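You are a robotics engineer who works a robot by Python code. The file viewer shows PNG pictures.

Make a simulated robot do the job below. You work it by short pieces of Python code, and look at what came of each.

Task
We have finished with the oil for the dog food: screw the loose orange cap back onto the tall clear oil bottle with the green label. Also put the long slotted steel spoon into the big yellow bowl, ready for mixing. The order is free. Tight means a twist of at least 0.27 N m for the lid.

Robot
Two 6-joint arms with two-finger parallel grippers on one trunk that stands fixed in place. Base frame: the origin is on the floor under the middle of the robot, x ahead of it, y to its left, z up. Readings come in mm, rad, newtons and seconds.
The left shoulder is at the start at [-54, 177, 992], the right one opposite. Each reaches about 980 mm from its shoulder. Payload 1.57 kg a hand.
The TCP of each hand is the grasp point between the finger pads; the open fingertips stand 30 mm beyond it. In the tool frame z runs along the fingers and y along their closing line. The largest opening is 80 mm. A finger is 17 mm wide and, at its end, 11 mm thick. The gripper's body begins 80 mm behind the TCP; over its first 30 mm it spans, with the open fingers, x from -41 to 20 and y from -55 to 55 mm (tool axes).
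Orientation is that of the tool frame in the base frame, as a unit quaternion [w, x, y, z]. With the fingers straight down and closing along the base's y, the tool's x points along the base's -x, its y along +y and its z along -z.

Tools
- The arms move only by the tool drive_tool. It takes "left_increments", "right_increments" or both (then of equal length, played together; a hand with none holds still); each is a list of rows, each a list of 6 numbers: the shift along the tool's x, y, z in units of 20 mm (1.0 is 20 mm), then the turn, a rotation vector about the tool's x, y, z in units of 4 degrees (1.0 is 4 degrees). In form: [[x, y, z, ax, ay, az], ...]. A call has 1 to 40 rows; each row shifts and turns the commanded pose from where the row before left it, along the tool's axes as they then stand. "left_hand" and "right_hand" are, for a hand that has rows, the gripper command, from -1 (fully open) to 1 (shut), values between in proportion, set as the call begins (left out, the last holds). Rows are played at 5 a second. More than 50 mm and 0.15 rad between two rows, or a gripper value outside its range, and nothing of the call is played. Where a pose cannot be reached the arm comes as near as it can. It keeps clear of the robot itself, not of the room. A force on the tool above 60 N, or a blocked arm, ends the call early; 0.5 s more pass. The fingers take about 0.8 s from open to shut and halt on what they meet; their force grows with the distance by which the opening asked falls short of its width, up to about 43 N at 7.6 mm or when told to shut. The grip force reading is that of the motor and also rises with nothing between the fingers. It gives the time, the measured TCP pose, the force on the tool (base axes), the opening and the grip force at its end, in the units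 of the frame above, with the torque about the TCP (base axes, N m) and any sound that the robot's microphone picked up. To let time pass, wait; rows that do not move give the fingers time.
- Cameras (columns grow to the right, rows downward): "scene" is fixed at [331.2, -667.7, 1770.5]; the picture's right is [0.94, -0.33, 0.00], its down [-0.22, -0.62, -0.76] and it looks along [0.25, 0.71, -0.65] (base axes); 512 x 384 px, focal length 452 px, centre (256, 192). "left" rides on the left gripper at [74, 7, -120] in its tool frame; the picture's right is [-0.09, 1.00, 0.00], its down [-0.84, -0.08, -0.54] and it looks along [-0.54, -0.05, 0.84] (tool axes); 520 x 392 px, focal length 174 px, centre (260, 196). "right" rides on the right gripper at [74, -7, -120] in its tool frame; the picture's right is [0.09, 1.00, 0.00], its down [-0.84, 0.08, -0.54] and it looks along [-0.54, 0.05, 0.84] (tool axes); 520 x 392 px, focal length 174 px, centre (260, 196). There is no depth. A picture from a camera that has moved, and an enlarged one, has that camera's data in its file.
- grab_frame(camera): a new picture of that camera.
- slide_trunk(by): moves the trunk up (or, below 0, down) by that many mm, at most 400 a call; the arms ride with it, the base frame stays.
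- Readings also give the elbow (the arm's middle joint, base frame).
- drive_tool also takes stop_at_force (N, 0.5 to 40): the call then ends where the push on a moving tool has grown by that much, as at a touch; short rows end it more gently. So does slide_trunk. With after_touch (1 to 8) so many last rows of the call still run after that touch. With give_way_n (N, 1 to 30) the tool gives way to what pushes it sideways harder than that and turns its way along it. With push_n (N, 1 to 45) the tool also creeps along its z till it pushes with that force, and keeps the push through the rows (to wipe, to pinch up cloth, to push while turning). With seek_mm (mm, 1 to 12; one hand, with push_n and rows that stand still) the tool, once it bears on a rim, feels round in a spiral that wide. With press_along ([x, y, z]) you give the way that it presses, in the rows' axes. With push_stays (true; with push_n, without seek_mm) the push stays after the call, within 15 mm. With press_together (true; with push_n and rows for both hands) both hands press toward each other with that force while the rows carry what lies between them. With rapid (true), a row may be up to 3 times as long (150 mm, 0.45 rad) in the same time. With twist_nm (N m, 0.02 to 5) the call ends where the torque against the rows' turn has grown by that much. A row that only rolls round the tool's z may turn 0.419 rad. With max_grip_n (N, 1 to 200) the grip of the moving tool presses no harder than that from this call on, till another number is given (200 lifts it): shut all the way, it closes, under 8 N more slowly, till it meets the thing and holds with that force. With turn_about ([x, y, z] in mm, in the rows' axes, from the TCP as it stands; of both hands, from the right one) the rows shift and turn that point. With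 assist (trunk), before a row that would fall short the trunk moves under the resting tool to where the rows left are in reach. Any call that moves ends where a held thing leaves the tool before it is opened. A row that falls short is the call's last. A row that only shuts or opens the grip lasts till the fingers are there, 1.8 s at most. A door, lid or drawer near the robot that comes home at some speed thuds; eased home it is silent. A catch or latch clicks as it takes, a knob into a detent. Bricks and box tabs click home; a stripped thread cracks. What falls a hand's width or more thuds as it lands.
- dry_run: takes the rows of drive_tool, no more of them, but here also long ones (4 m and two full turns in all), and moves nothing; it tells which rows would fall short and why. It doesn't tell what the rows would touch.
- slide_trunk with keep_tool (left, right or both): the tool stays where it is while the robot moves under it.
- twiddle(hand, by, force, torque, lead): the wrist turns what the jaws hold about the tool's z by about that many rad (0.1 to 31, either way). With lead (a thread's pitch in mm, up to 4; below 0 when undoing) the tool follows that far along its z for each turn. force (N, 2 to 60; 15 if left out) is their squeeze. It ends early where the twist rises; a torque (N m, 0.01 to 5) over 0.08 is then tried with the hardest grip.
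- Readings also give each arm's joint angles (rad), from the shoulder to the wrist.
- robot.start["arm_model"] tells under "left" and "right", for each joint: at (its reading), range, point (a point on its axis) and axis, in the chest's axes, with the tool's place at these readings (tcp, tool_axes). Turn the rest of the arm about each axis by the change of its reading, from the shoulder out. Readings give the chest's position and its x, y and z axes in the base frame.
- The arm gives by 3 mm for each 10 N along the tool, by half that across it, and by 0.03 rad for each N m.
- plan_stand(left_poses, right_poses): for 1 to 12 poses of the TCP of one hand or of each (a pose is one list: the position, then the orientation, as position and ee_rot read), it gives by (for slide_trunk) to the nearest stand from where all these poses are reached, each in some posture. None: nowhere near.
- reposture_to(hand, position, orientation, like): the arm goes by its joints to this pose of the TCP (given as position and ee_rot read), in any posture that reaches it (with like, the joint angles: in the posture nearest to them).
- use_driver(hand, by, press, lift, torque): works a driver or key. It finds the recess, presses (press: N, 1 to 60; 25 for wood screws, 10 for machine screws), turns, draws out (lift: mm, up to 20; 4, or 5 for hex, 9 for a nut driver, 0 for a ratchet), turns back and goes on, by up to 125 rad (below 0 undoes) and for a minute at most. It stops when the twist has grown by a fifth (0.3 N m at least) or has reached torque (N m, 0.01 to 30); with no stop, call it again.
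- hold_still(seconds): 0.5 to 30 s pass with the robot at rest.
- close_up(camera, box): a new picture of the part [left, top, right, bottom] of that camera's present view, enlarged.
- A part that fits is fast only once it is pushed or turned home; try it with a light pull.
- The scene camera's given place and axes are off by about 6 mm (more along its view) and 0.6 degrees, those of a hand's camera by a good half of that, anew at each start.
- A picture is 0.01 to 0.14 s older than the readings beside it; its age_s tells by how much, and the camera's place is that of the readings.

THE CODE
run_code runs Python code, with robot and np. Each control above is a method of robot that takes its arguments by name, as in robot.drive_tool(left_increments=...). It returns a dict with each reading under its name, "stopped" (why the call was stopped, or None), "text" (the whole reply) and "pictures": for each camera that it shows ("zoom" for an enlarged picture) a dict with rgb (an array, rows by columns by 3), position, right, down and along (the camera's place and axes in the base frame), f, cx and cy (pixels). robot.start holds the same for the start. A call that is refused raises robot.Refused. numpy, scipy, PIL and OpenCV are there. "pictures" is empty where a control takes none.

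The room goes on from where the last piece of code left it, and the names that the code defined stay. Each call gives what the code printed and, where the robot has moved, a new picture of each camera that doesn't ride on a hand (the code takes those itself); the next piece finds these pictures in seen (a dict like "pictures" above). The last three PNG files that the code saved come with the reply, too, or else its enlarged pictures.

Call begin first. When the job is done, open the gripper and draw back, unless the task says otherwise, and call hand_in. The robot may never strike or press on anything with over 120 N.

Request:
begin()

```text
The code runs in /workdir/runs/start0.
time_s: 0.0
left_position: [423.9, 191.5, 1293.2]
left_ee_rot: [-0.001, 0.0, 1.0, 0.0]
left_contact_force: [0.5, -1.0, 0.6]
left_ft_torque: [-0.01, -0.01, -0.01]
left_finger_gap: 80.0
left_grip_force: 0.0
left_joint angles: [0.038, 0.361, 0.0, 0.593, 0.005, 1.428, -0.04]
left_elbow: [115.2, 179.5, 1293.8]
right_position: [326.2, -128.0, 1328.8]
right_ee_rot: [0.0, 0.0, 1.0, 0.0]
right_contact_force: [0.0, 0.0, 0.5]
right_ft_torque: [-0.01, -0.01, -0.01]
right_finger_gap: 79.8
right_grip_force: 0.0
right_joint angles: [-0.162, 0.068, 0.0, 0.597, -0.023, 1.429, 0.162]
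right_elbow: [19.0, -174.2, 1328.3]
trunk travel left (down, up): [-275.0, 53.0]
chest position: [-84.1, 0.8, 997.0]
chest axes: [[0.9899, 0.0, -0.1418], [0.0, 1.0, 0.0], [0.1418, 0.0, 0.9899]]
at 0 s; pictures: scene
```

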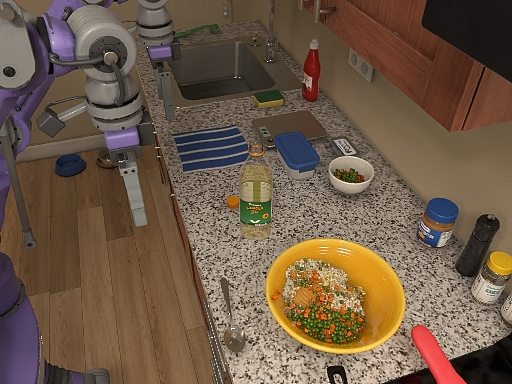

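```python
from PIL import Image
import json
print(robot.start.keys())
print(robot.start['arm_model'])
def save(p,name,scale=1):
    im=Image.fromarray(np.asarray(p['rgb']).astype(np.uint8))
    if scale!=1: im=im.resize((int(im.width*scale),int(im.height*scale)),Image.LANCZOS)
    im.save(name)
L=robot.grab_frame(camera='left'); R=robot.grab_frame(camera='right')
print(L['text']); print(R['text'])
save(L['pictures']['left'],'l.png',2); save(R['pictures']['right'],'r.png',2)
Z=robot.close_up(camera='scene',box=[180,120,420,384])
print(Z['text']); 
save(Z['pictures']['zoom'],'z.png',2)
print({k:v for k,v in Z['pictures']['zoom'].items() if k!='rgb'},Z['pictures']['zoom']['rgb'].shape)
```

```text
dict_keys(['stopped', 'text', 'time_s', 'left_position', 'left_ee_rot', 'left_contact_force', 'left_ft_torque', 'left_finger_gap', 'left_grip_force', 'left_joint angles', 'left_elbow', 'right_position', 'right_ee_rot', 'right_contact_force', 'right_ft_torque', 'right_finger_gap', 'right_grip_force', 'right_joint angles', 'right_elbow', 'trunk travel left (down, up)', 'chest position', 'chest axes', 'pictures', 'arm_model'])
{'left': {'at': [0.0391, 0.36181, 0.0, 0.59289, 0.00559, 1.4282, -0.03962], 'range': [[-2.25147, 2.25147], [-0.90757, 1.46608], [0.0, 0.0], [0.48869, 2.9147], [-2.86234, 2.86234], [-2.00713, 2.00713], [-3.00197, 3.00197]], 'point': [[30.0, 176.6, -161.9], [30.0, 176.6, 0.0], [66.4, 178.0, 96.3], [151.4, 181.3, 321.0], [328.3, 188.2, 583.7], [428.2, 192.1, 583.7], [437.5, 192.1, 519.4]], 'axis': [[0.0, 0.0, 1.0], [0.0, 0.0, 0.0], [0.0, 0.0, 0.0], [0.0, 0.0, 0.0], [-0.9992, -0.0391, 0.0], [-0.0391, 0.9992, -0.0057], [-0.1422, 0.0, 0.9899]], 'slides': [False, False, False, False, False, False, False], 'tcp': [459.5, 192.1, 365.9], 'tool_axes': [[-0.9899, 0.0001,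 -0.1422], [0.0001, 1.0, 0.0], [0.1422, 0.0, -0.9899]]}, 'right': {'at': [-0.16144, 0.06737, 0.0, 0.59603, -0.02304, 1.42995, 0.16319], 'range': [[-2.25147, 2.25147], [-0.90757, 1.46608], [0.0, 0.0], [0.48869, 2.9147], [-2.86234, 2.86234], [-2.00713, 2.00713], [-3.00197, 3.00197]], 'point': [[30.0, -176.6, -161.9], [30.0, -176.6, 0.0], [36.8, -175.4, 102.7], [52.8, -172.8, 342.4], [228.3, -144.2, 604.6], [327.0, -128.2, 604.6], [336.3, -128.2, 540.2]], 'axis': [[0.0, 0.0, -1.0], [0.0, 0.0, 0.0], [0.0, 0.0, 0.0], [0.0, 0.0, 0.0], [0.987, 0.1608, 0.0], [-0.1608, 0.9867, -0.0231], [0.1423, 0.0, -0.9898]], 'slides': [False, False, False, False, False, False, False], 'tcp': [358.3, -128.2, 386.8], 'tool_axes': [[-0.9898, 0.0, -0.1423], [0.0, 1.0, 0.0], [0.1423, 0.0, -0.9898]]}}
taken
taken
1.45 times; it has an f, cx and cy of its own
{'position': array([ 331.2, -667.7, 1770.5]), 'right': array([ 0.9445, -0.3286,  0.    ]), 'down': array([-0.2152, -0.6185, -0.7557]), 'along': array([ 0.2483,  0.7138, -0.6549]), 'f': 658.1, 'cx': 192.0, 'cy': 104.7, 'age_s': 0.052} (384, 512, 3)
at 0 s; pictures: l.png, r.png, z.png
```

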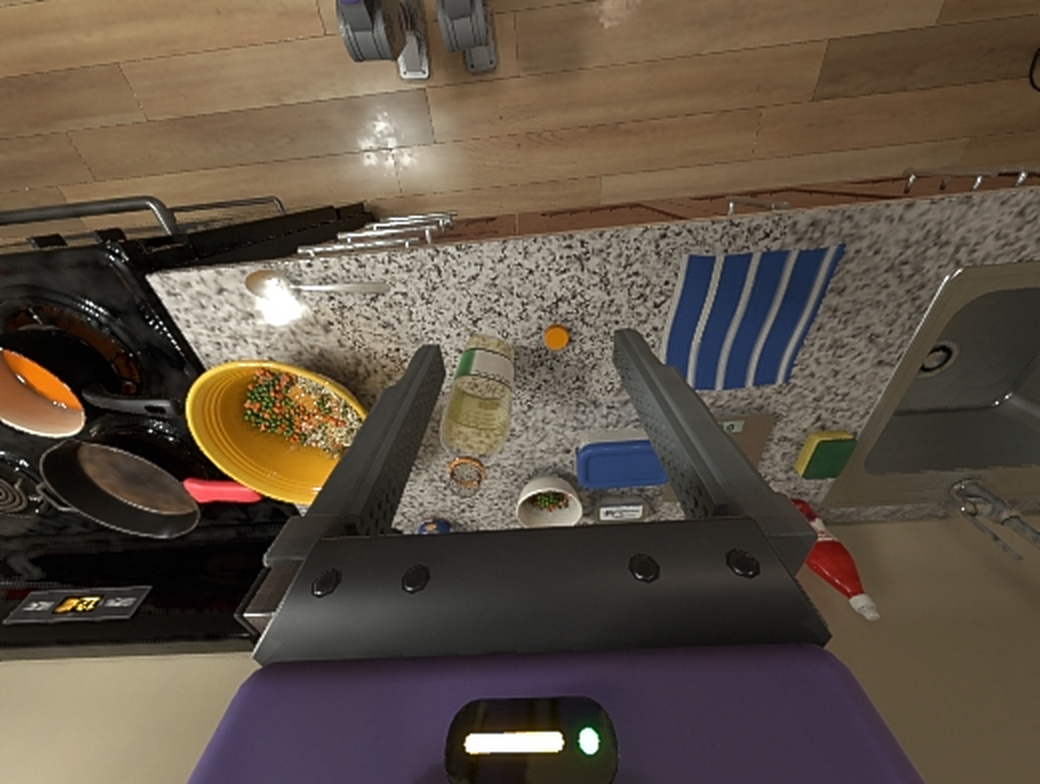

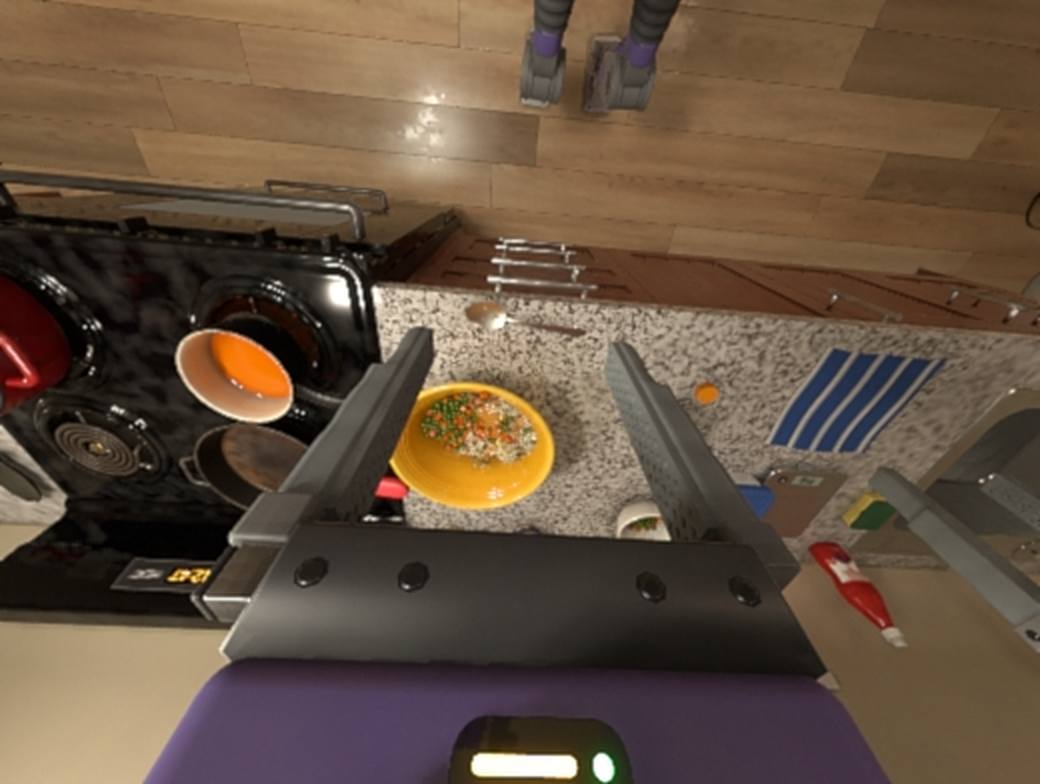

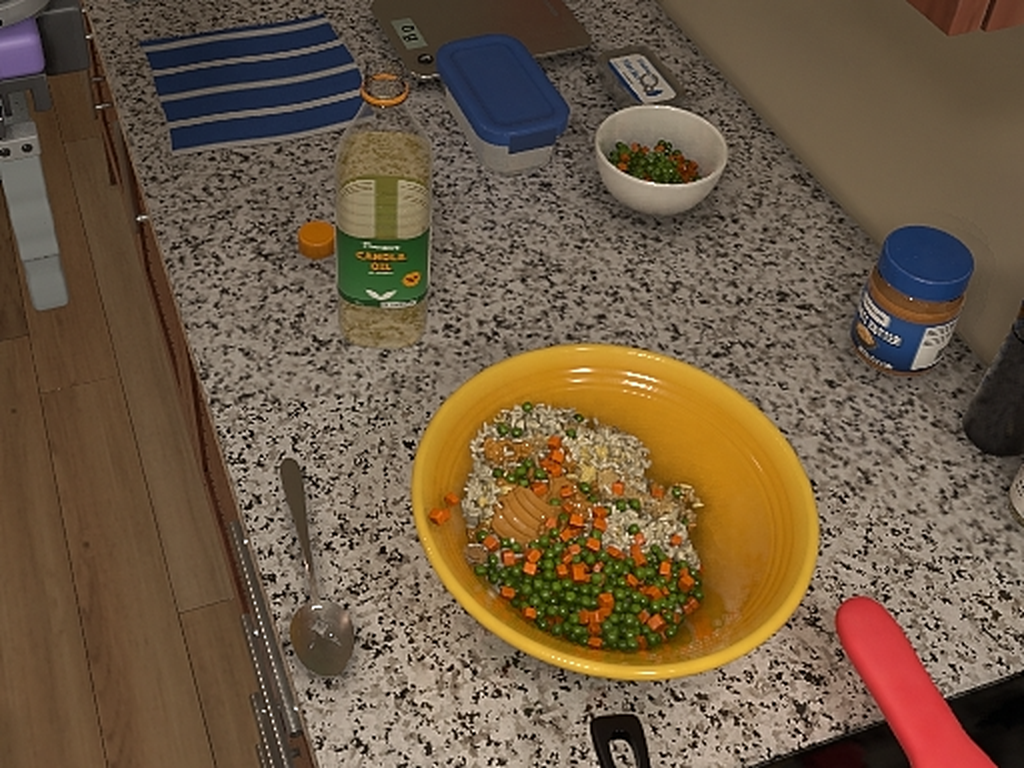

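```python
from scipy.spatial.transform import Rotation as Rot
def ray(p,u,v):
    d=np.array(p['along'])+np.array(p['right'])*(u-p['cx'])/p['f']+np.array(p['down'])*(v-p['cy'])/p['f']
    return np.array(p['position'],float),d/np.linalg.norm(d)
def onz(p,u,v,z):
    o,d=ray(p,u,v); return o+d*(z-o[2])/d[2]
def tri(rays):
    A=np.zeros((3,3));b=np.zeros(3)
    for o,d in rays:
        M=np.eye(3)-np.outer(d,d);A+=M;b+=M@o
    x=np.linalg.solve(A,b)
    return x,[float(np.linalg.norm(np.cross(x-o,d))) for o,d in rays]
def proj(p,X):
    d=np.array(X,float)-np.array(p['position'])
    B=np.array([p['right'],p['down'],p['along']]).T
    c=np.linalg.solve(B,d)
    return np.array([p['cx']+p['f']*c[0]/c[2],p['cy']+p['f']*c[1]/c[2]])
def zoom(cam,box,name,scale=2):
    p=robot.close_up(camera=cam,box=[int(round(b)) for b in box])['pictures']['zoom']
    save(p,name,scale); return p
S0=robot.start['pictures']['scene']; L0=L['pictures']['left']; R0=R['pictures']['right']
print({k:v for k,v in L0.items() if k!='rgb'})
print({k:v for k,v in R0.items() if k!='rgb'})
print('cap',tri([ray(S0,233,200.5),ray(L0,556/2,338/2),ray(R0,707/2,393/2)]))
print('neck',tri([ray(S0,256.5,150),ray(L0,466/2,472/2)]))
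print('spoon tip',tri([ray(S0,223.5,278),ray(L0,386/2,288/2),ray(R0,585/2,332/2)]))
print('spoon end',tri([ray(S0,235,352),ray(L0,245/2,284/2),ray(R0,466/2,313/2)]))
z1=zoom('scene',[200,270,300,360],'a.png')
z2=zoom('scene',[215,130,300,245],'b.png')
z3=zoom('right',[220,130,310,190],'c.png')
```

```text
{'position': array([ 350.3,  200.3, 1415.1]), 'right': array([ 9.100e-02,  9.958e-01, -2.000e-04]), 'down': array([ 0.8363, -0.0763,  0.5429]), 'along': array([ 0.5406, -0.0496, -0.8398]), 'f': 174.5, 'cx': 260.0, 'cy': 196.0, 'age_s': 0.027}
{'position': array([ 251.8, -135. , 1451. ]), 'right': array([-9.240e-02,  9.958e-01, -5.000e-04]), 'down': array([0.8366, 0.0779, 0.5423]), 'along': array([ 0.54  ,  0.0497, -0.8402]), 'f': 174.5, 'cx': 260.0, 'cy': 196.0, 'age_s': 0.028}
cap (array([572.74120059, 236.60989789, 922.41559032]), [7.665161449218829, 2.4229073629250992, 8.97800293561521])
neck (array([ 605.12835647,  123.69629418, 1166.81954955]), [4.034943844828971, 4.034943844828802])
spoon tip (array([477.1536404 ,  -4.77532777, 912.04920606]), [4.593257097718822, 1.9145253705619325, 6.294007430275176])
spoon end (array([ 451.68328465, -199.22311944,  921.40546237]), [2.666454064034031, 2.545848812485912, 2.934251071542056])
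at 0 s; pictures: a.png, b.png, c.png
```

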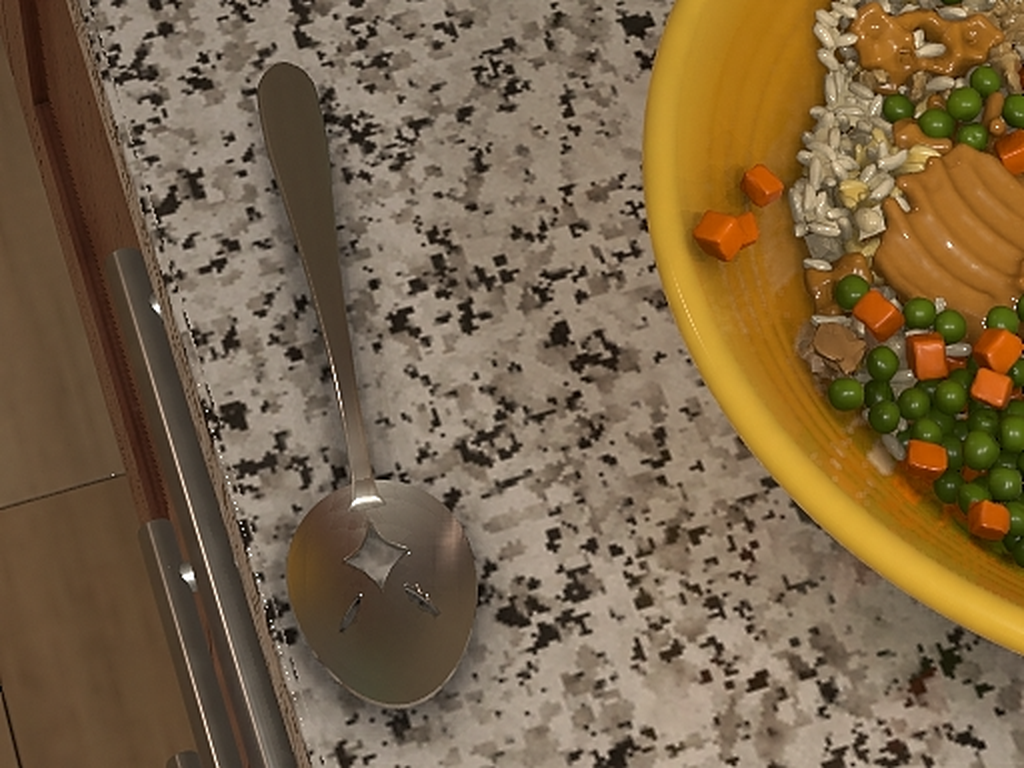

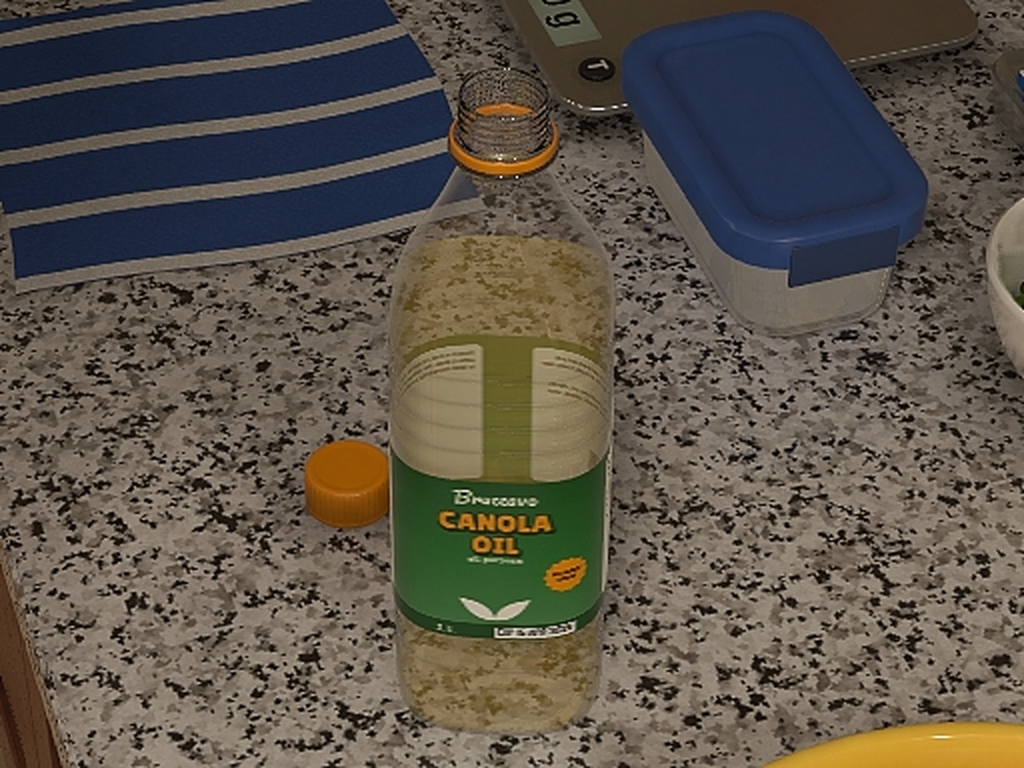

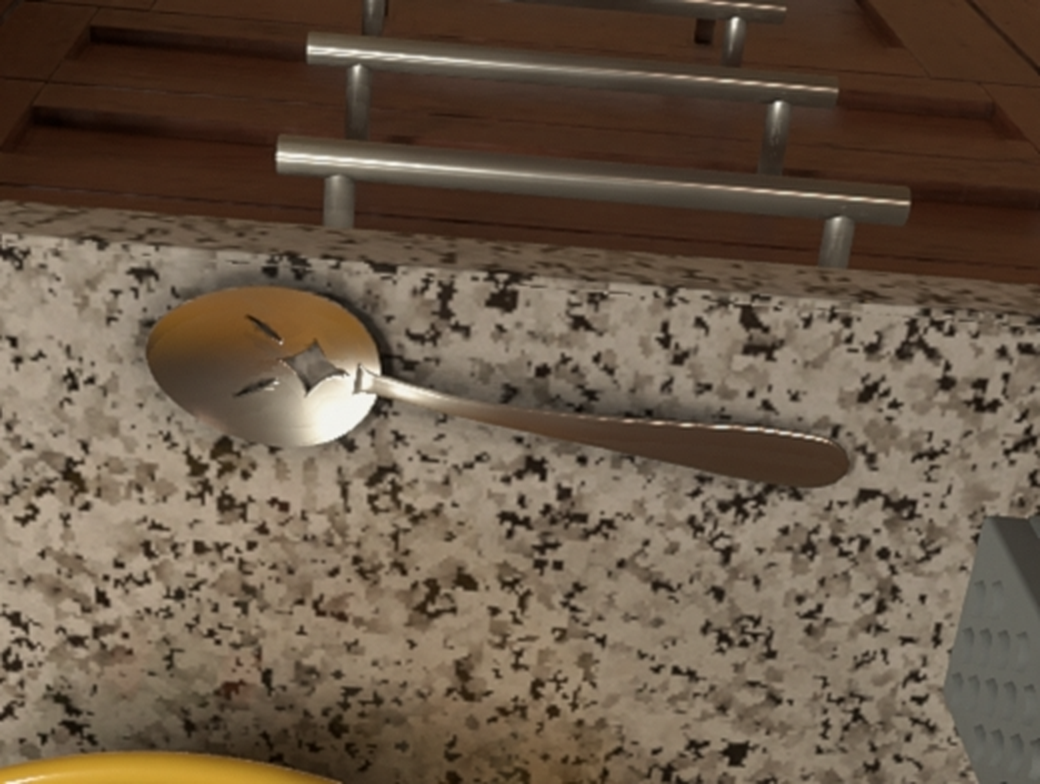

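```python
def zr(p,u,v,s=2): return ray(p,u/s,v/s)
print(z2['f'],z2['cx'],z2['cy'])
zl=zoom('left',[205,150,305,255],'a.png')
print({k:v for k,v in zl.items() if k!='rgb'})
zs=zoom('scene',[256,0,512,192],'b.png')
zt=zoom('scene',[0,0,256,192],'c.png')
for (u,v) in [(390,470),(612,470)]:
    print(onz(z2,u/2,v/2,1010))
```

```text
1510.7 251.0 207.0
{'position': array([ 350.3,  200.3, 1415.1]), 'right': array([ 9.100e-02,  9.958e-01, -2.000e-04]), 'down': array([ 0.8363, -0.0763,  0.5429]), 'along': array([ 0.5406, -0.0496, -0.8398]), 'f': 651.5, 'cx': 278.7, 'cy': 171.7, 'age_s': 0.027}
[ 569.15926943  144.65629273 1010.        ]
[ 648.05990879  117.20605441 1010.        ]
at 0 s; pictures: a.png, b.png, c.png
```

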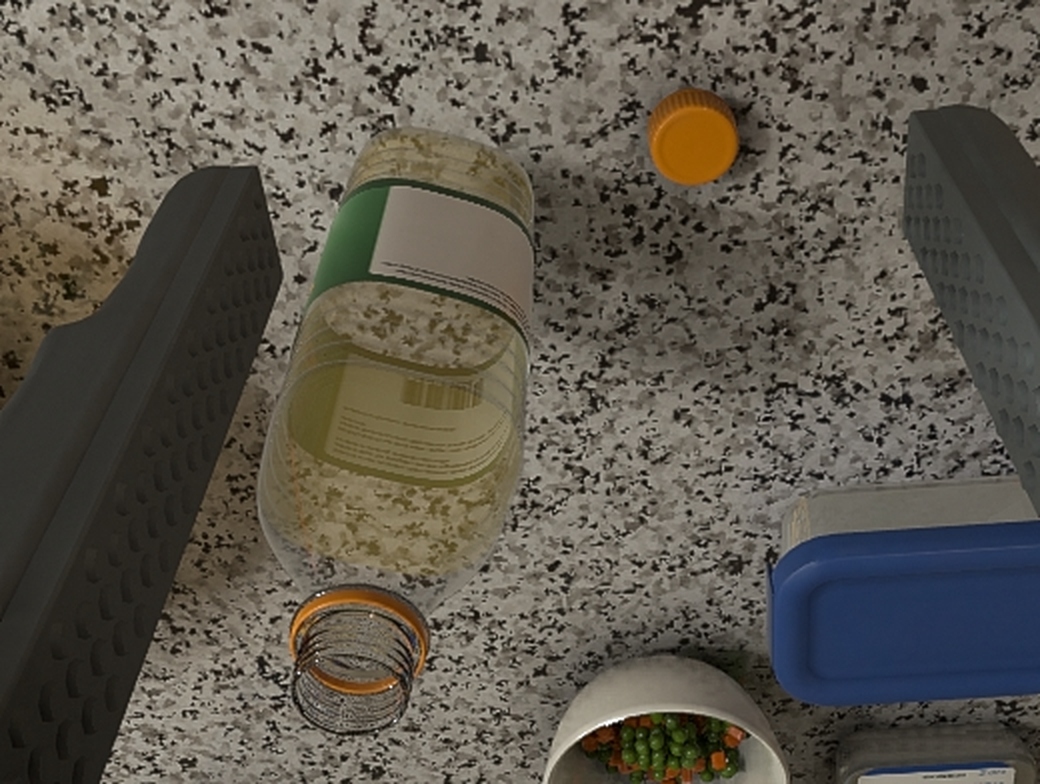

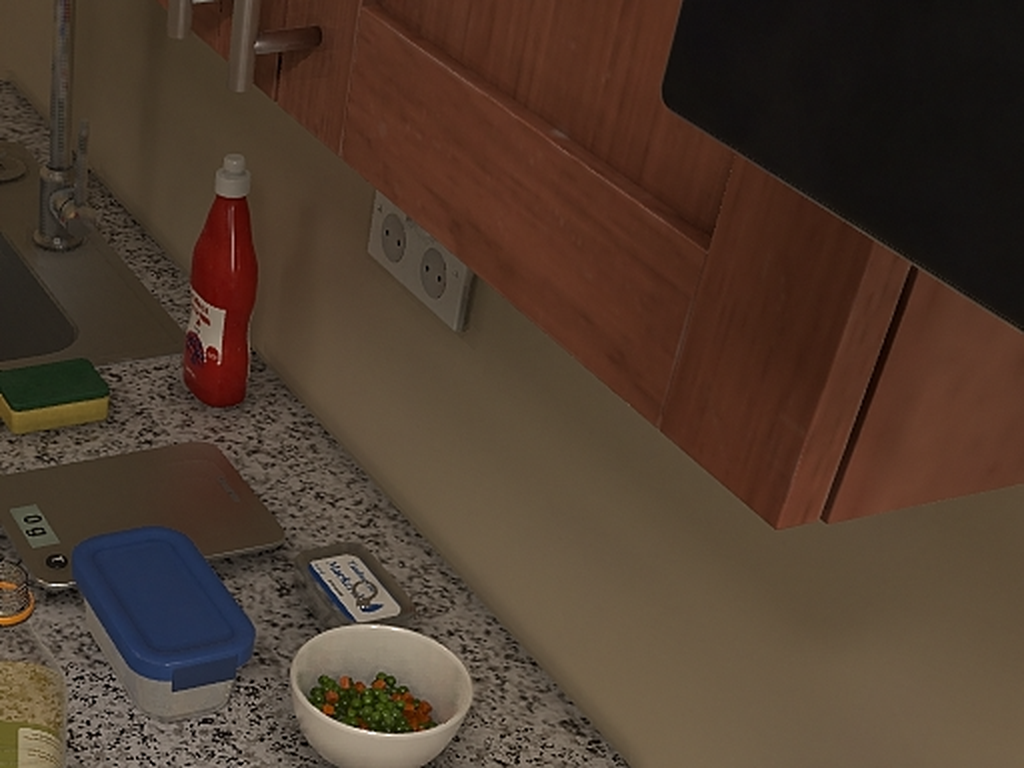

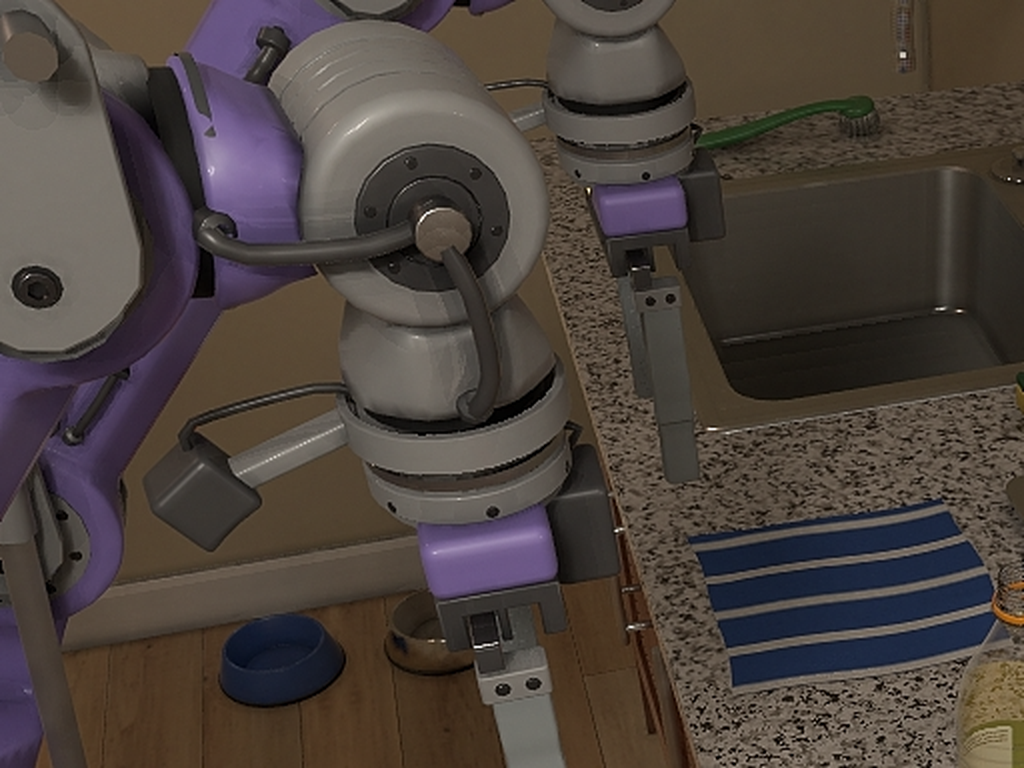

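```python
for z in (1350,1400,1450): print('cab corner',z,onz(S0,451,132,z),onz(S0,320,23,z))
for z in (1500,1550,1600): print('mw',z,onz(S0,423,26,z))
ST={k:v for k,v in robot.start.items()}
def upd(r):
    for k,v in r.items():
        if k not in('pictures','text'): ST[k]=v
    return r
def q2R(q): return Rot.from_quat([q[1],q[2],q[3],q[0]]).as_matrix()
def R2q(M):
    q=Rot.from_matrix(M).as_quat(); return [float(q[3]),float(q[0]),float(q[1]),float(q[2])]
def pose(h): return np.array(ST[h+'_position'],float),q2R(ST[h+'_ee_rot'])
def mkrows(p0,R0,p1,R1,step=20,astep=5,n=None):
    p0=np.array(p0,float);p1=np.array(p1,float)
    rv=Rot.from_matrix(R0.T@R1).as_rotvec()
    if n is None: n=int(max(1,np.ceil(np.linalg.norm(p1-p0)/step),np.ceil(np.degrees(np.linalg.norm(rv))/astep)))
    rows=[];Rp=R0
    for i in range(n):
        rows.append([float(x) for x in list(Rp.T@(p1-p0)/n/20)+list(np.degrees(rv/n)/4)])
        Rp=Rp@Rot.from_rotvec(rv/n).as_matrix()
    return rows
def brief(h):
    p,M=pose(h)
    print(h,'p',p,'x',M[:,0].round(3),'z',M[:,2].round(3),'F',ST[h+'_contact_force'],'T',ST[h+'_ft_torque'],'gap',ST[h+'_finger_gap'],'gf',ST[h+'_grip_force'],'q',ST[h+'_joint angles'],'stopped',ST.get('stopped'))
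def go(h,p1=None,R1=None,step=20,astep=5,grip=None,n=None,quiet=False,**kw):
    p0,R0_=pose(h)
    if p1 is None:p1=p0
    if R1 is None:R1=R0_
    rows=mkrows(p0,R0_,p1,R1,step,astep,n)
    r=None
    while rows:
        a={h+'_increments':rows[:40]};rows=rows[40:]
        if grip is not None:a[h+'_hand']=grip
        r=upd(robot.drive_tool(**a,**kw))
        if r['stopped']: break
    if not quiet or r['stopped']: brief(h)
    return r
def dry(h,wps,step=30,astep=7):
    p0,R0_=pose(h);rows=[]
    for p1,R1 in wps:
        rows+=mkrows(p0,R0_,p1,R1,step,astep);p0,R0_=np.array(p1,float),R1
    r=robot.dry_run(**{h+'_increments':rows}); print(len(rows),r['text']); return r
RD=np.array([[-1,0,0],[0,1,0],[0,0,-1.]])
def Rz(d): return Rot.from_euler('z',d,degrees=True).as_matrix()
def Ry(d): return Rot.from_euler('y',d,degrees=True).as_matrix()
def Rx(d): return Rot.from_euler('x',d,degrees=True).as_matrix()
VIEWS=[]
def snap(h,name=None,box=None,scale=2):
    r=robot.grab_frame(camera=h) if box is None else robot.close_up(camera=h,box=[int(round(b)) for b in box])
    p=r['pictures'][h if box is None else 'zoom']
    p=dict(p);p['cam']=h
    if h!='scene':
        p['tcp'],p['R']=pose(h)
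    VIEWS.append(p);p['id']=len(VIEWS)-1
    if name: save(p,name,scale)
    return p
v0=snap('left'); v0z=snap('left',box=[130,90,390,286]); vr0=snap('right'); vr0z=snap('right',box=[130,90,390,286])
r=go('left',[520,215,1260],RD)
print(r['text'])
v=snap('left','l.png'); vz=snap('left','lz.png',box=[130,70,390,266])
```

```text
cab corner 1350 [ 849.70643016 -171.75616002 1350.        ] [ 852.94187846  346.15722629 1350.        ]
cab corner 1400 [ 788.05287128 -230.7268901  1400.        ] [ 790.90360516  225.60345384 1400.        ]
cab corner 1450 [ 726.3993124  -289.69762018 1450.        ] [ 728.86533186  105.0496814  1450.        ]
mw 1500 [ 815.39328608  -80.69029073 1500.        ]
mw 1550 [ 725.89360289 -189.19485806 1550.        ]
mw 1600 [ 636.39391969 -297.6994254  1600.        ]
left p [ 439.5  196.3 1288.2] x [-1.     0.     0.004] z [-0.004  0.    -1.   ] F [-0.1, 0.3, 0.0] T [0.0, 0.03, 0.01] gap 80.0 gf 0.0 q [0.049, 0.527, 0.0, 0.469, 0.007, 1.431, -0.049] stopped None
time_s: 1.1
left_position: [439.5, 196.3, 1288.2]
left_ee_rot: [-0.002, 0.0, 1.0, 0.0]
left_contact_force: [-0.1, 0.3, 0.0]
left_ft_torque: [0.0, 0.03, 0.01]
left_finger_gap: 80.0
left_grip_force: 0.0
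left_joint angles: [0.049, 0.527, 0.0, 0.469, 0.007, 1.431, -0.049]
left_elbow: [158.0, 184.6, 1261.1]
left hand out of reach, approached as far as the arm can: row 2 (row 2: joint 3 at its end (1 is at the shoulder); short by 18.0 mm and 0.0 rad)
right_position: [326.0, -127.4, 1328.8]
right_ee_rot: [0.0, 0.0, 1.0, 0.0]
right_contact_force: [0.5, 1.4, -0.6]
right_ft_torque: [-0.02, -0.02, 0.03]
right_finger_gap: 79.8
right_grip_force: 0.0
right_joint angles: [-0.161, 0.063, 0.0, 0.602, -0.023, 1.431, 0.162]
right_elbow: [12.5, -174.7, 1328.1]
left joints allow a turn about the tool's z of: [2.967, -2.967]
trunk travel left (down, up): [-276.0, 52.0]
chest position: [-83.1, 1.2, 997.9]
chest axes: [[0.9899, 0.0, -0.1417], [0.0, 1.0, -0.0001], [0.1417, 0.0001, 0.9899]]
at 1 s; pictures: scene, l.png, lz.png
```

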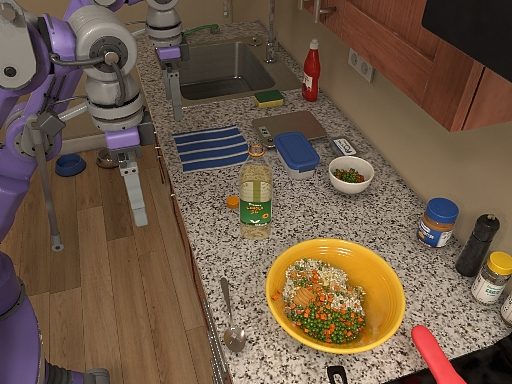

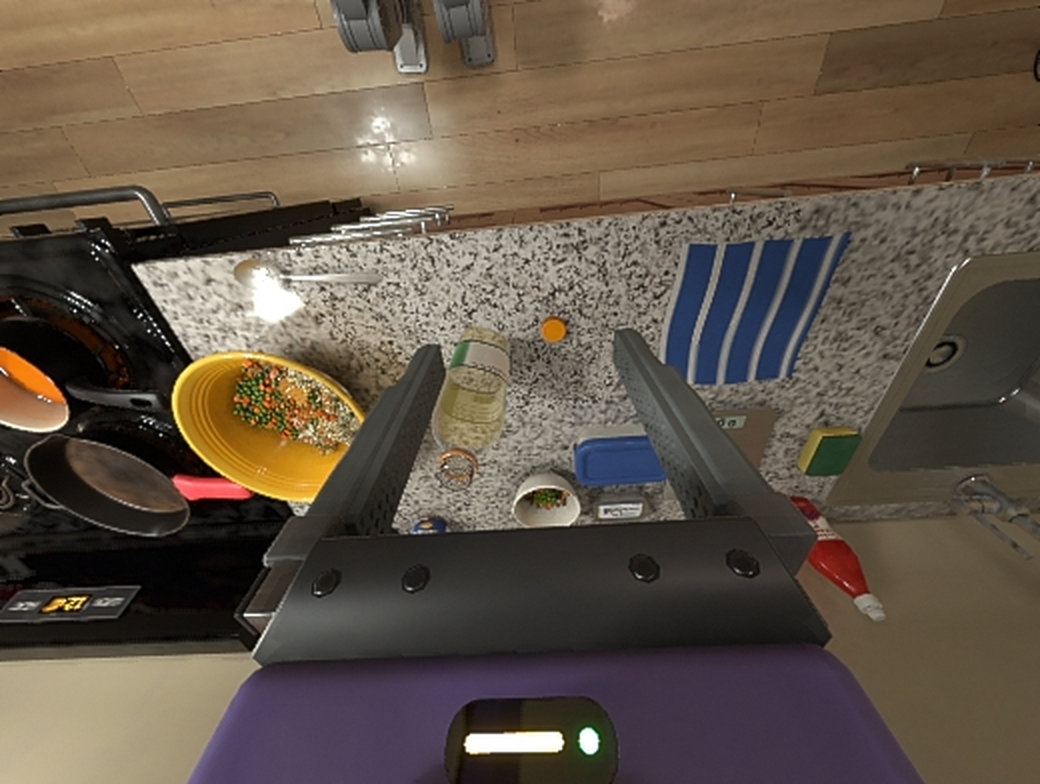

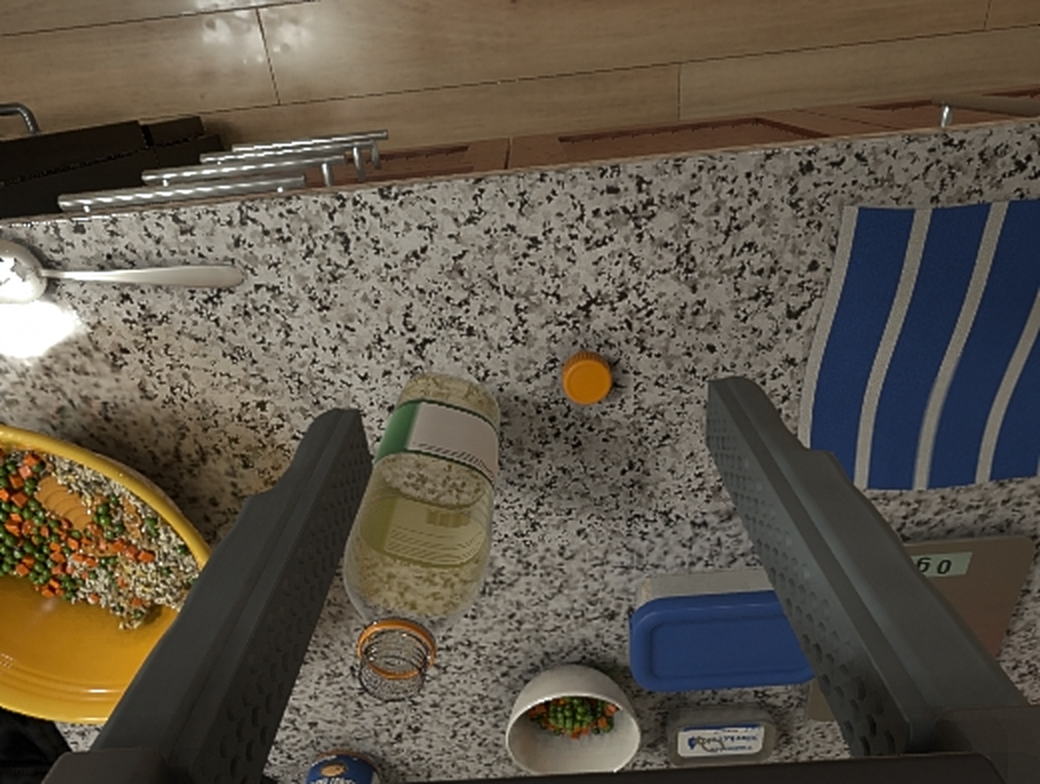

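```python
def P(p,M): return [float(x) for x in p]+R2q(M)
def Rtool(az,pitch,roll=0):
    # fingers along azimuth az, pitched down by pitch deg; camera on top (roll 0)
    a,b=np.radians(az),np.radians(pitch)
    z=np.array([np.cos(a)*np.cos(b),np.sin(a)*np.cos(b),-np.sin(b)])
    x=np.array([np.cos(a)*np.sin(b),np.sin(a)*np.sin(b),np.cos(b)])
    return np.array([x,np.cross(z,x),z]).T@Rz(roll)
for nm,kw in [('L top',dict(left_poses=[P([605,124,1200],RD)])),
              ('L top hi',dict(left_poses=[P([605,124,1230],RD)])),
              ('L top 1180',dict(left_poses=[P([605,124,1180],RD)])),
              ('R top',dict(right_poses=[P([605,124,1200],RD)])),
              ('L cap',dict(left_poses=[P([573,237,945],RD)])),
              ('R cap',dict(right_poses=[P([573,237,945],RD)])),
              ('R side70',dict(right_poses=[P([605,124,1060],Rtool(70,15))])),
              ('R side30',dict(right_poses=[P([605,124,1030],Rtool(30,0))])),
              ('L side',dict(left_poses=[P([605,124,1030],Rtool(-20,0))])),
              ('R spoon',dict(right_poses=[P([465,-90,940],RD),P([640,-150,1100],RD)])),
              ]:
    try:
        r=robot.plan_stand(**kw); print(nm,r['text'])
    except Exception as e: print(nm,e)
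```

```text
L top by: None
L top hi by: None
L top 1180 by: None
R top by: None
L cap by: 0.0
R cap by: None
R side70 by: 0.0
R side30 by: 0.0
L side by: 0.0
R spoon by: None
at 1 s; pictures: scene
```

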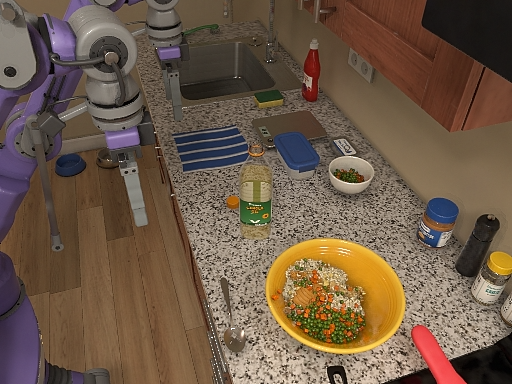

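```python
def views(h,name=None):
    a=snap(h); b=snap(h,name,box=[130,70,390,266]); return a,b
go('left',[470,260,1170],RD); A1=views('left','a.png')
go('left',[470,120,1170],RD); A2=views('left','b.png')
go('left',[480,200,1080],Rz(-25)@RD); A3=views('left','c.png')
```

```text
left p [ 460.1  225.4 1241.3] x [-0.998 -0.002  0.056] z [-0.056 -0.004 -0.998] F [-0.2, -0.2, -0.2] T [0.0, 0.03, 0.01] gap 80.0 gf 0.1 q [0.11, 0.656, 0.0, 0.471, 0.016, 1.475, -0.11] stopped stopped in row 7 (left hand): the arm was blocked; the commanded pose is now the measured one
left p [ 460.4  224.6 1241.7] x [-0.998 -0.002  0.056] z [-0.056 -0.004 -0.998] F [0.9, 0.5, -0.7] T [0.0, 0.01, 0.06] gap 80.0 gf 0.0 q [0.108, 0.646, 0.0, 0.485, 0.016, 1.475, -0.11] stopped None
left p [ 461.4  224.8 1240.2] x [-0.999  0.006  0.054] z [-0.054 -0.004 -0.999] F [-1.1, -0.2, 0.6] T [-0.01, 0.0, 0.02] gap 80.0 gf 0.1 q [0.108, 0.651, 0.0, 0.485, 0.016, 1.475, -0.115] stopped None
at 4 s; pictures: scene, a.png, b.png, c.png
```

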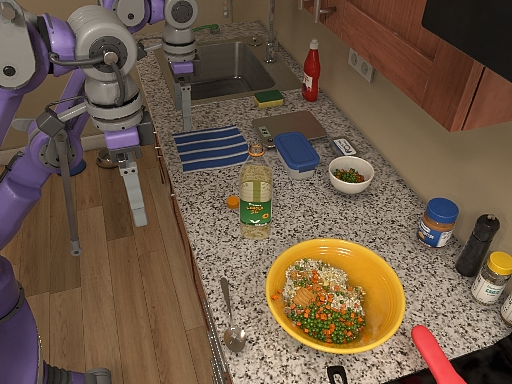

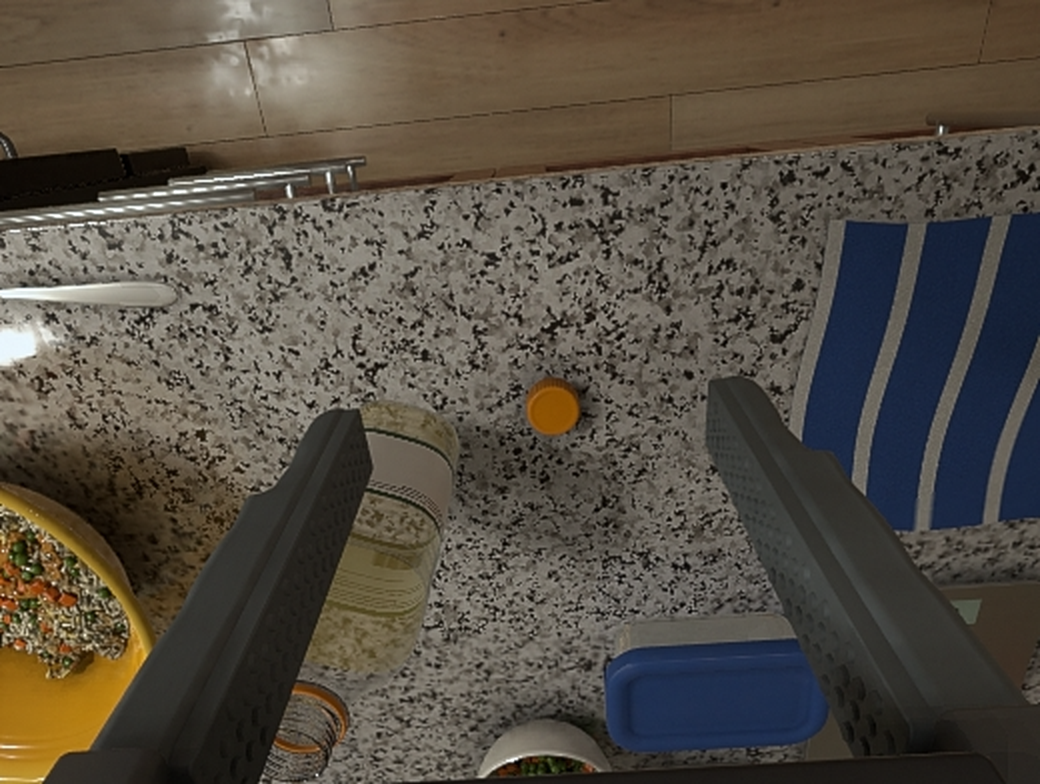

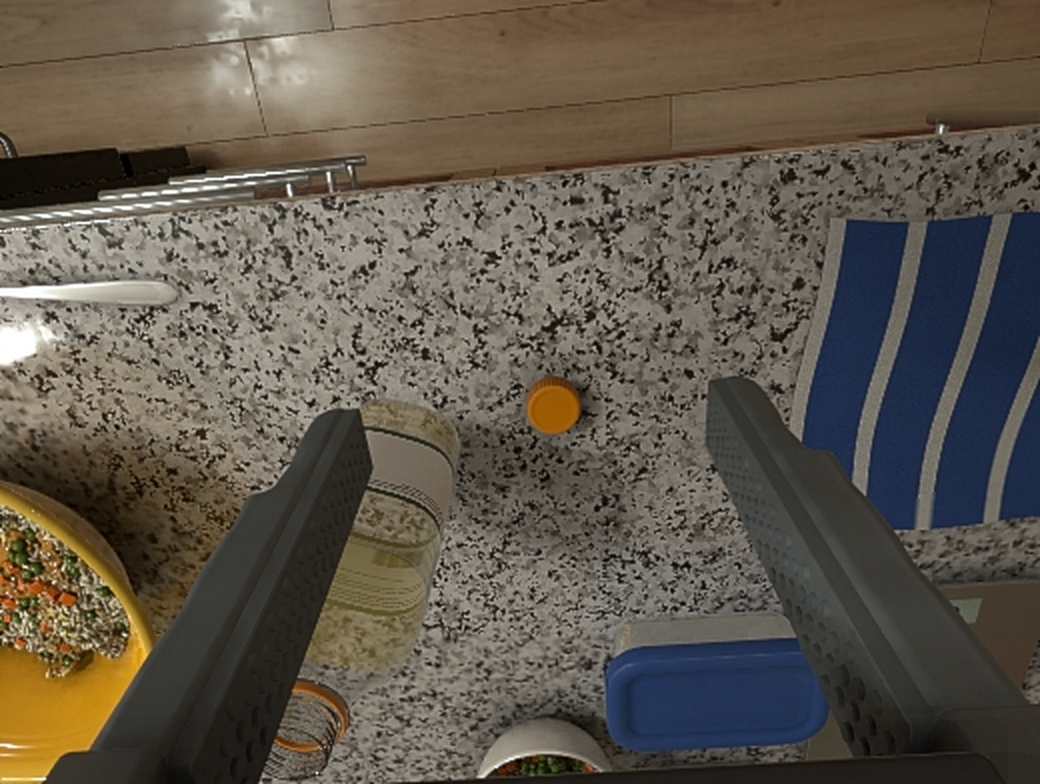

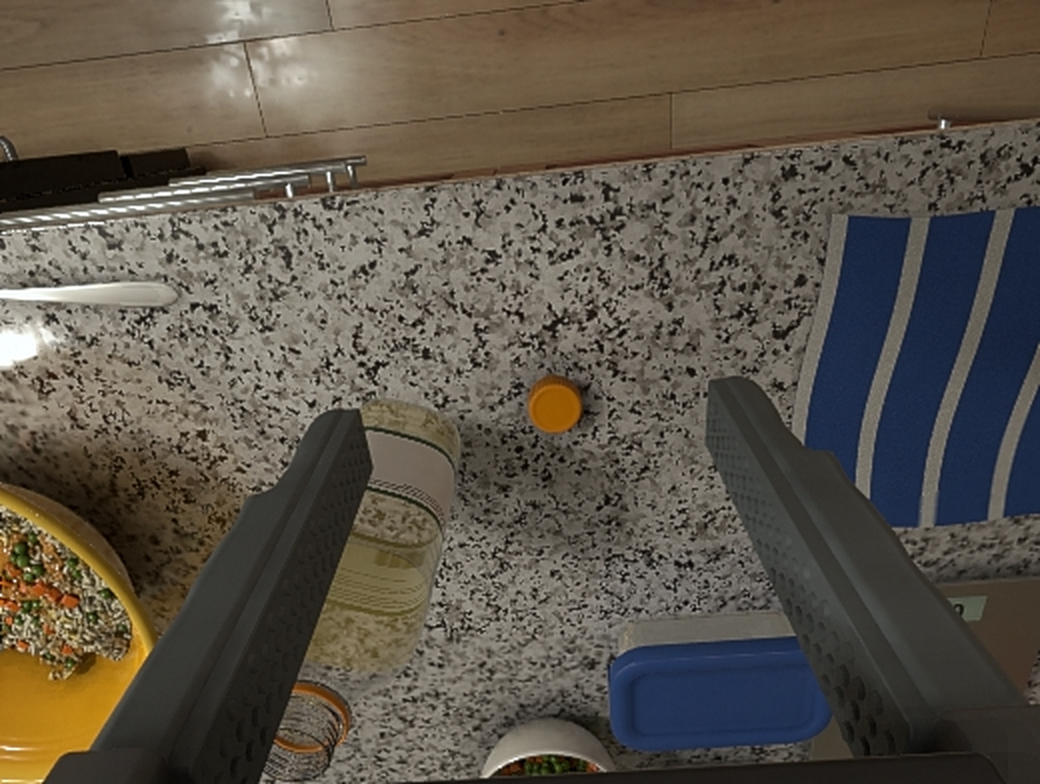

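```python
print(r['text'][:10])
def chest():
    return np.array(ST['chest position'],float),np.array(ST['chest axes'],float).T
LA,LB,LC,LD=343.2,316.8,100.,220.
def ik(h,p,M,ch=None):
    c,C=chest() if ch is None else ch
    W=np.array(p,float)-M[:,2]*LD
    w=C.T@(W-c)-np.array([30,176.6 if h=='left' else -176.6,0])
    az=np.arctan2(w[1],w[0]); rr=np.hypot(w[0],w[1])-LC; zz=w[2]
    D=np.hypot(rr,zz); a=np.arctan2(rr,zz)
    if D>LA+LB: return dict(D=round(D),ok=False)
    j2=a-np.arccos((LA**2+D*D-LB**2)/(2*LA*D)); j4=a+np.arccos((LB**2+D*D-LA**2)/(2*LB*D))
    z=Rz(-np.degrees(az))@C.T@M[:,2]
    j6=np.arccos(z[0]); j5=np.arctan2(-z[1],-z[2])
    el=c+C@(np.array([30,176.6 if h=='left' else -176.6,0])+LA*np.array([np.sin(j2)*np.cos(az),np.sin(j2)*np.sin(az),np.cos(j2)]))
    return dict(D=round(D),az=round(az,3),j2=round(j2,3),j4=round(j4,3),j5=round(j5,3),j6=round(j6,3),elbow=el.round(0),W=W.round(0))
print(ik('left',[423.9,191.5,1293.2],RD), ik('right',[326.2,-128,1328.8],RD))
print(ik('left',[450,230,1220],RD))
k=ik('left',[450,230,1220],RD)
try:
    r=upd(robot.reposture_to(hand='left',position=[450,230,1220],orientation=R2q(RD),like=[k['az'],k['j2'],0,k['j4'],0,1.43,-k['az']]))
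    print(r['text'])
except Exception as e: print(e)
```

```text
by: None
{'D': 668, 'ok': False} {'D': 651, 'az': np.float64(0.165), 'j2': np.float64(0.148), 'j4': np.float64(0.487), 'j5': np.float64(0.025), 'j6': np.float64(1.422), 'elbow': array([  42., -169., 1309.]), 'W': array([ 326., -128., 1549.])}
{'D': 628, 'az': np.float64(0.124), 'j2': np.float64(0.267), 'j4': np.float64(0.89), 'j5': np.float64(0.019), 'j6': np.float64(1.421), 'elbow': array([  80.,  187., 1294.]), 'W': array([ 450.,  230., 1440.])}
time_s: 6.0
left_position: [465.0, 228.1, 1239.9]
left_ee_rot: [-0.018, -0.001, 1.0, -0.003]
left_contact_force: [-1.0, -0.2, -0.5]
left_ft_torque: [0.0, 0.0, 0.01]
left_finger_gap: 80.0
left_grip_force: 0.0
left_joint angles: [0.117, 0.668, 0.0, 0.469, 0.019, 1.459, -0.119]
left_elbow: [191.4, 201.4, 1215.3]
right_position: [326.3, -127.5, 1329.6]
right_ee_rot: [0.0, 0.0, 1.0, 0.0]
right_contact_force: [0.2, 0.3, -0.5]
right_ft_torque: [-0.01, -0.01, 0.01]
right_finger_gap: 79.8
right_grip_force: 0.1
right_joint angles: [-0.162, 0.14, 0.0, 0.494, -0.024, 1.422, 0.166]
right_elbow: [39.2, -171.1, 1309.7]
trunk travel left (down, up): [-265.0, 63.0]
chest position: [-87.9, -0.5, 985.1]
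chest axes: [[0.9887, 0.0, -0.1501], [0.0, 1.0, 0.0], [0.1501, 0.0, 0.9887]]
stops so far: 1
at 6 s; pictures: scene
```

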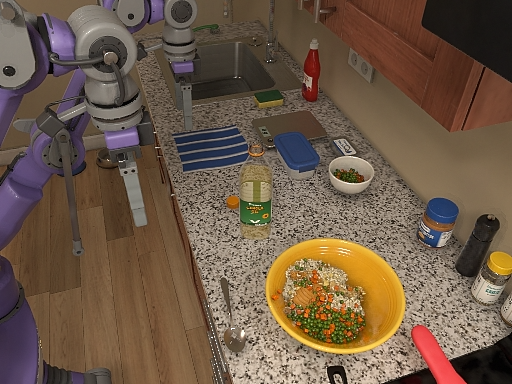

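```python
def fkW(h,az,j2,j4):
    c,C=chest()
    rr=LA*np.sin(j2)+LB*np.sin(j4)+LC; zz=LA*np.cos(j2)+LB*np.cos(j4)
    return c+C@np.array([30+rr*np.cos(az),(176.6 if h=='left' else -176.6)+rr*np.sin(az),zz])
print(fkW('left',0.117,0.668,0.469), pose('left')[0]-220*pose('left')[1][:,2])
for a in (0.55,0.6,0.7,0.8): print(a,fkW('left',0.2,a,a)-[0,0,220])
p_out=fkW('left',0.2,0.7,0.7)-[0,0,220]
dry('left',[(p_out,RD)])
dry('left',[(p_out,RD),([470,280,1100],RD)])
dry('left',[([470,280,1100],RD)])
```

```text
[ 472.164771    229.30418961 1458.44034468] [ 472.91603604  229.42747662 1459.75352892]
0.55 [ 457.39294726  264.50260159 1251.44588754]
0.6 [ 481.53128168  270.00384702 1229.63049549]
0.7 [ 526.42954271  280.43788897 1182.42993422]
0.8 [ 566.45417354  290.02792506 1130.86757227]
4 every row is in reach
8 every row is in reach
5 every row is in reach
at 6 s; pictures: scene
```

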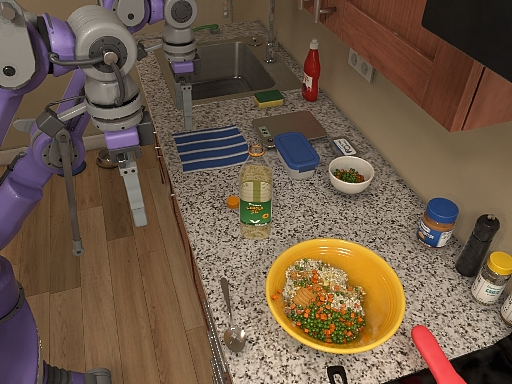

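```python
p_out=fkW('left',0.2,0.66,0.66)-[0,0,220]
print(p_out)
r=go('left',p_out,RD,step=10); print(r['text'])
```

```text
[ 509.0309966   276.35989277 1201.86101414]
left p [ 500.4  277.7 1189. ] x [-1.     0.     0.022] z [-0.022 -0.006 -1.   ] F [-0.4, 0.4, -0.2] T [0.0, -0.04, -0.01] gap 80.0 gf 0.1 q [0.202, 0.853, 0.0, 0.471, 0.031, 1.447, -0.206] stopped None
time_s: 8.1
left_position: [500.4, 277.7, 1189.0]
left_ee_rot: [-0.011, 0.0, 1.0, -0.003]
left_contact_force: [-0.4, 0.4, -0.2]
left_ft_torque: [0.0, -0.04, -0.01]
left_finger_gap: 80.0
left_grip_force: 0.1
left_joint angles: [0.202, 0.853, 0.0, 0.471, 0.031, 1.447, -0.206]
left_elbow: [225.6, 227.2, 1168.7]
right_position: [327.1, -126.9, 1329.5]
right_ee_rot: [0.0, 0.0, 1.0, 0.0]
right_contact_force: [0.1, -0.2, 0.3]
right_ft_torque: [0.02, -0.04, 0.01]
right_finger_gap: 79.8
right_grip_force: 0.0
right_joint angles: [-0.162, 0.14, 0.0, 0.496, -0.024, 1.422, 0.166]
right_elbow: [39.2, -171.1, 1309.7]
left joints allow a turn about the tool's z of: [2.793, -3.142]
trunk travel left (down, up): [-265.0, 63.0]
chest position: [-87.5, -0.2, 985.1]
chest axes: [[0.9886, 0.0, -0.1505], [0.0, 1.0, -0.0003], [0.1505, 0.0003, 0.9886]]
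stops so far: 1
at 8 s; pictures: scene
```

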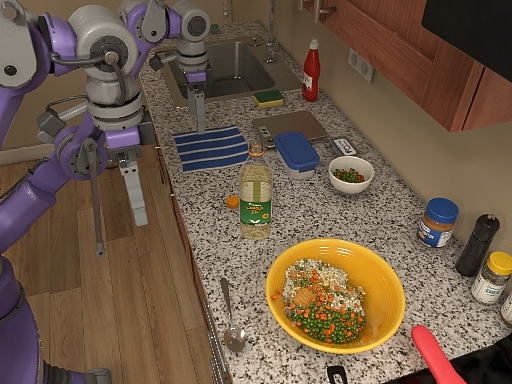

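```python
r=upd(robot.hold_still(seconds=1.0)); brief('left')
tgt=[500,290,1100]
k=ik('left',tgt,RD); print(k)
dry('left',[(tgt,RD)])
try:
    r=upd(robot.reposture_to(hand='left',position=tgt,orientation=R2q(RD),like=[float(k['az']),float(k['j2']),0,float(k['j4']),0,1.43,-float(k['az'])]))
    print(r['text'])
except Exception as e: print(e)
```

```text
left p [ 499.3  277.  1190.5] x [-1.     0.002  0.022] z [-0.022 -0.006 -1.   ] F [-0.2, 0.2, -0.4] T [-0.03, 0.0, -0.01] gap 80.0 gf 0.2 q [0.202, 0.852, 0.0, 0.469, 0.031, 1.447, -0.206] stopped None
{'D': 589, 'az': np.float64(0.224), 'j2': np.float64(0.33), 'j4': np.float64(1.267), 'j5': np.float64(0.034), 'j6': np.float64(1.424), 'elbow': array([  98.,  201., 1285.]), 'W': array([ 500.,  290., 1320.])}
4 every row is in reach
time_s: 10.1
left_position: [506.4, 282.4, 1170.1]
left_ee_rot: [-0.02, 0.0, 1.0, -0.004]
left_contact_force: [0.5, 0.0, -0.3]
left_ft_torque: [-0.02, 0.01, 0.0]
left_finger_gap: 80.0
left_grip_force: 0.0
left_joint angles: [0.209, 0.923, 0.0, 0.469, 0.03, 1.464, -0.213]
left_elbow: [238.4, 232.7, 1145.8]
right_position: [326.4, -127.5, 1329.6]
right_ee_rot: [0.0, 0.0, 1.0, 0.0]
right_contact_force: [-0.1, 0.2, 0.1]
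right_ft_torque: [0.0, 0.06, 0.0]
right_finger_gap: 79.8
right_grip_force: 0.0
right_joint angles: [-0.162, 0.14, 0.0, 0.494, -0.024, 1.422, 0.166]
right_elbow: [39.2, -171.1, 1309.7]
trunk travel left (down, up): [-265.0, 63.0]
chest position: [-87.9, -0.5, 985.1]
chest axes: [[0.9887, 0.0, -0.1501], [0.0, 1.0, 0.0], [0.1501, 0.0, 0.9887]]
stops so far: 1
at 10 s; pictures: scene
```

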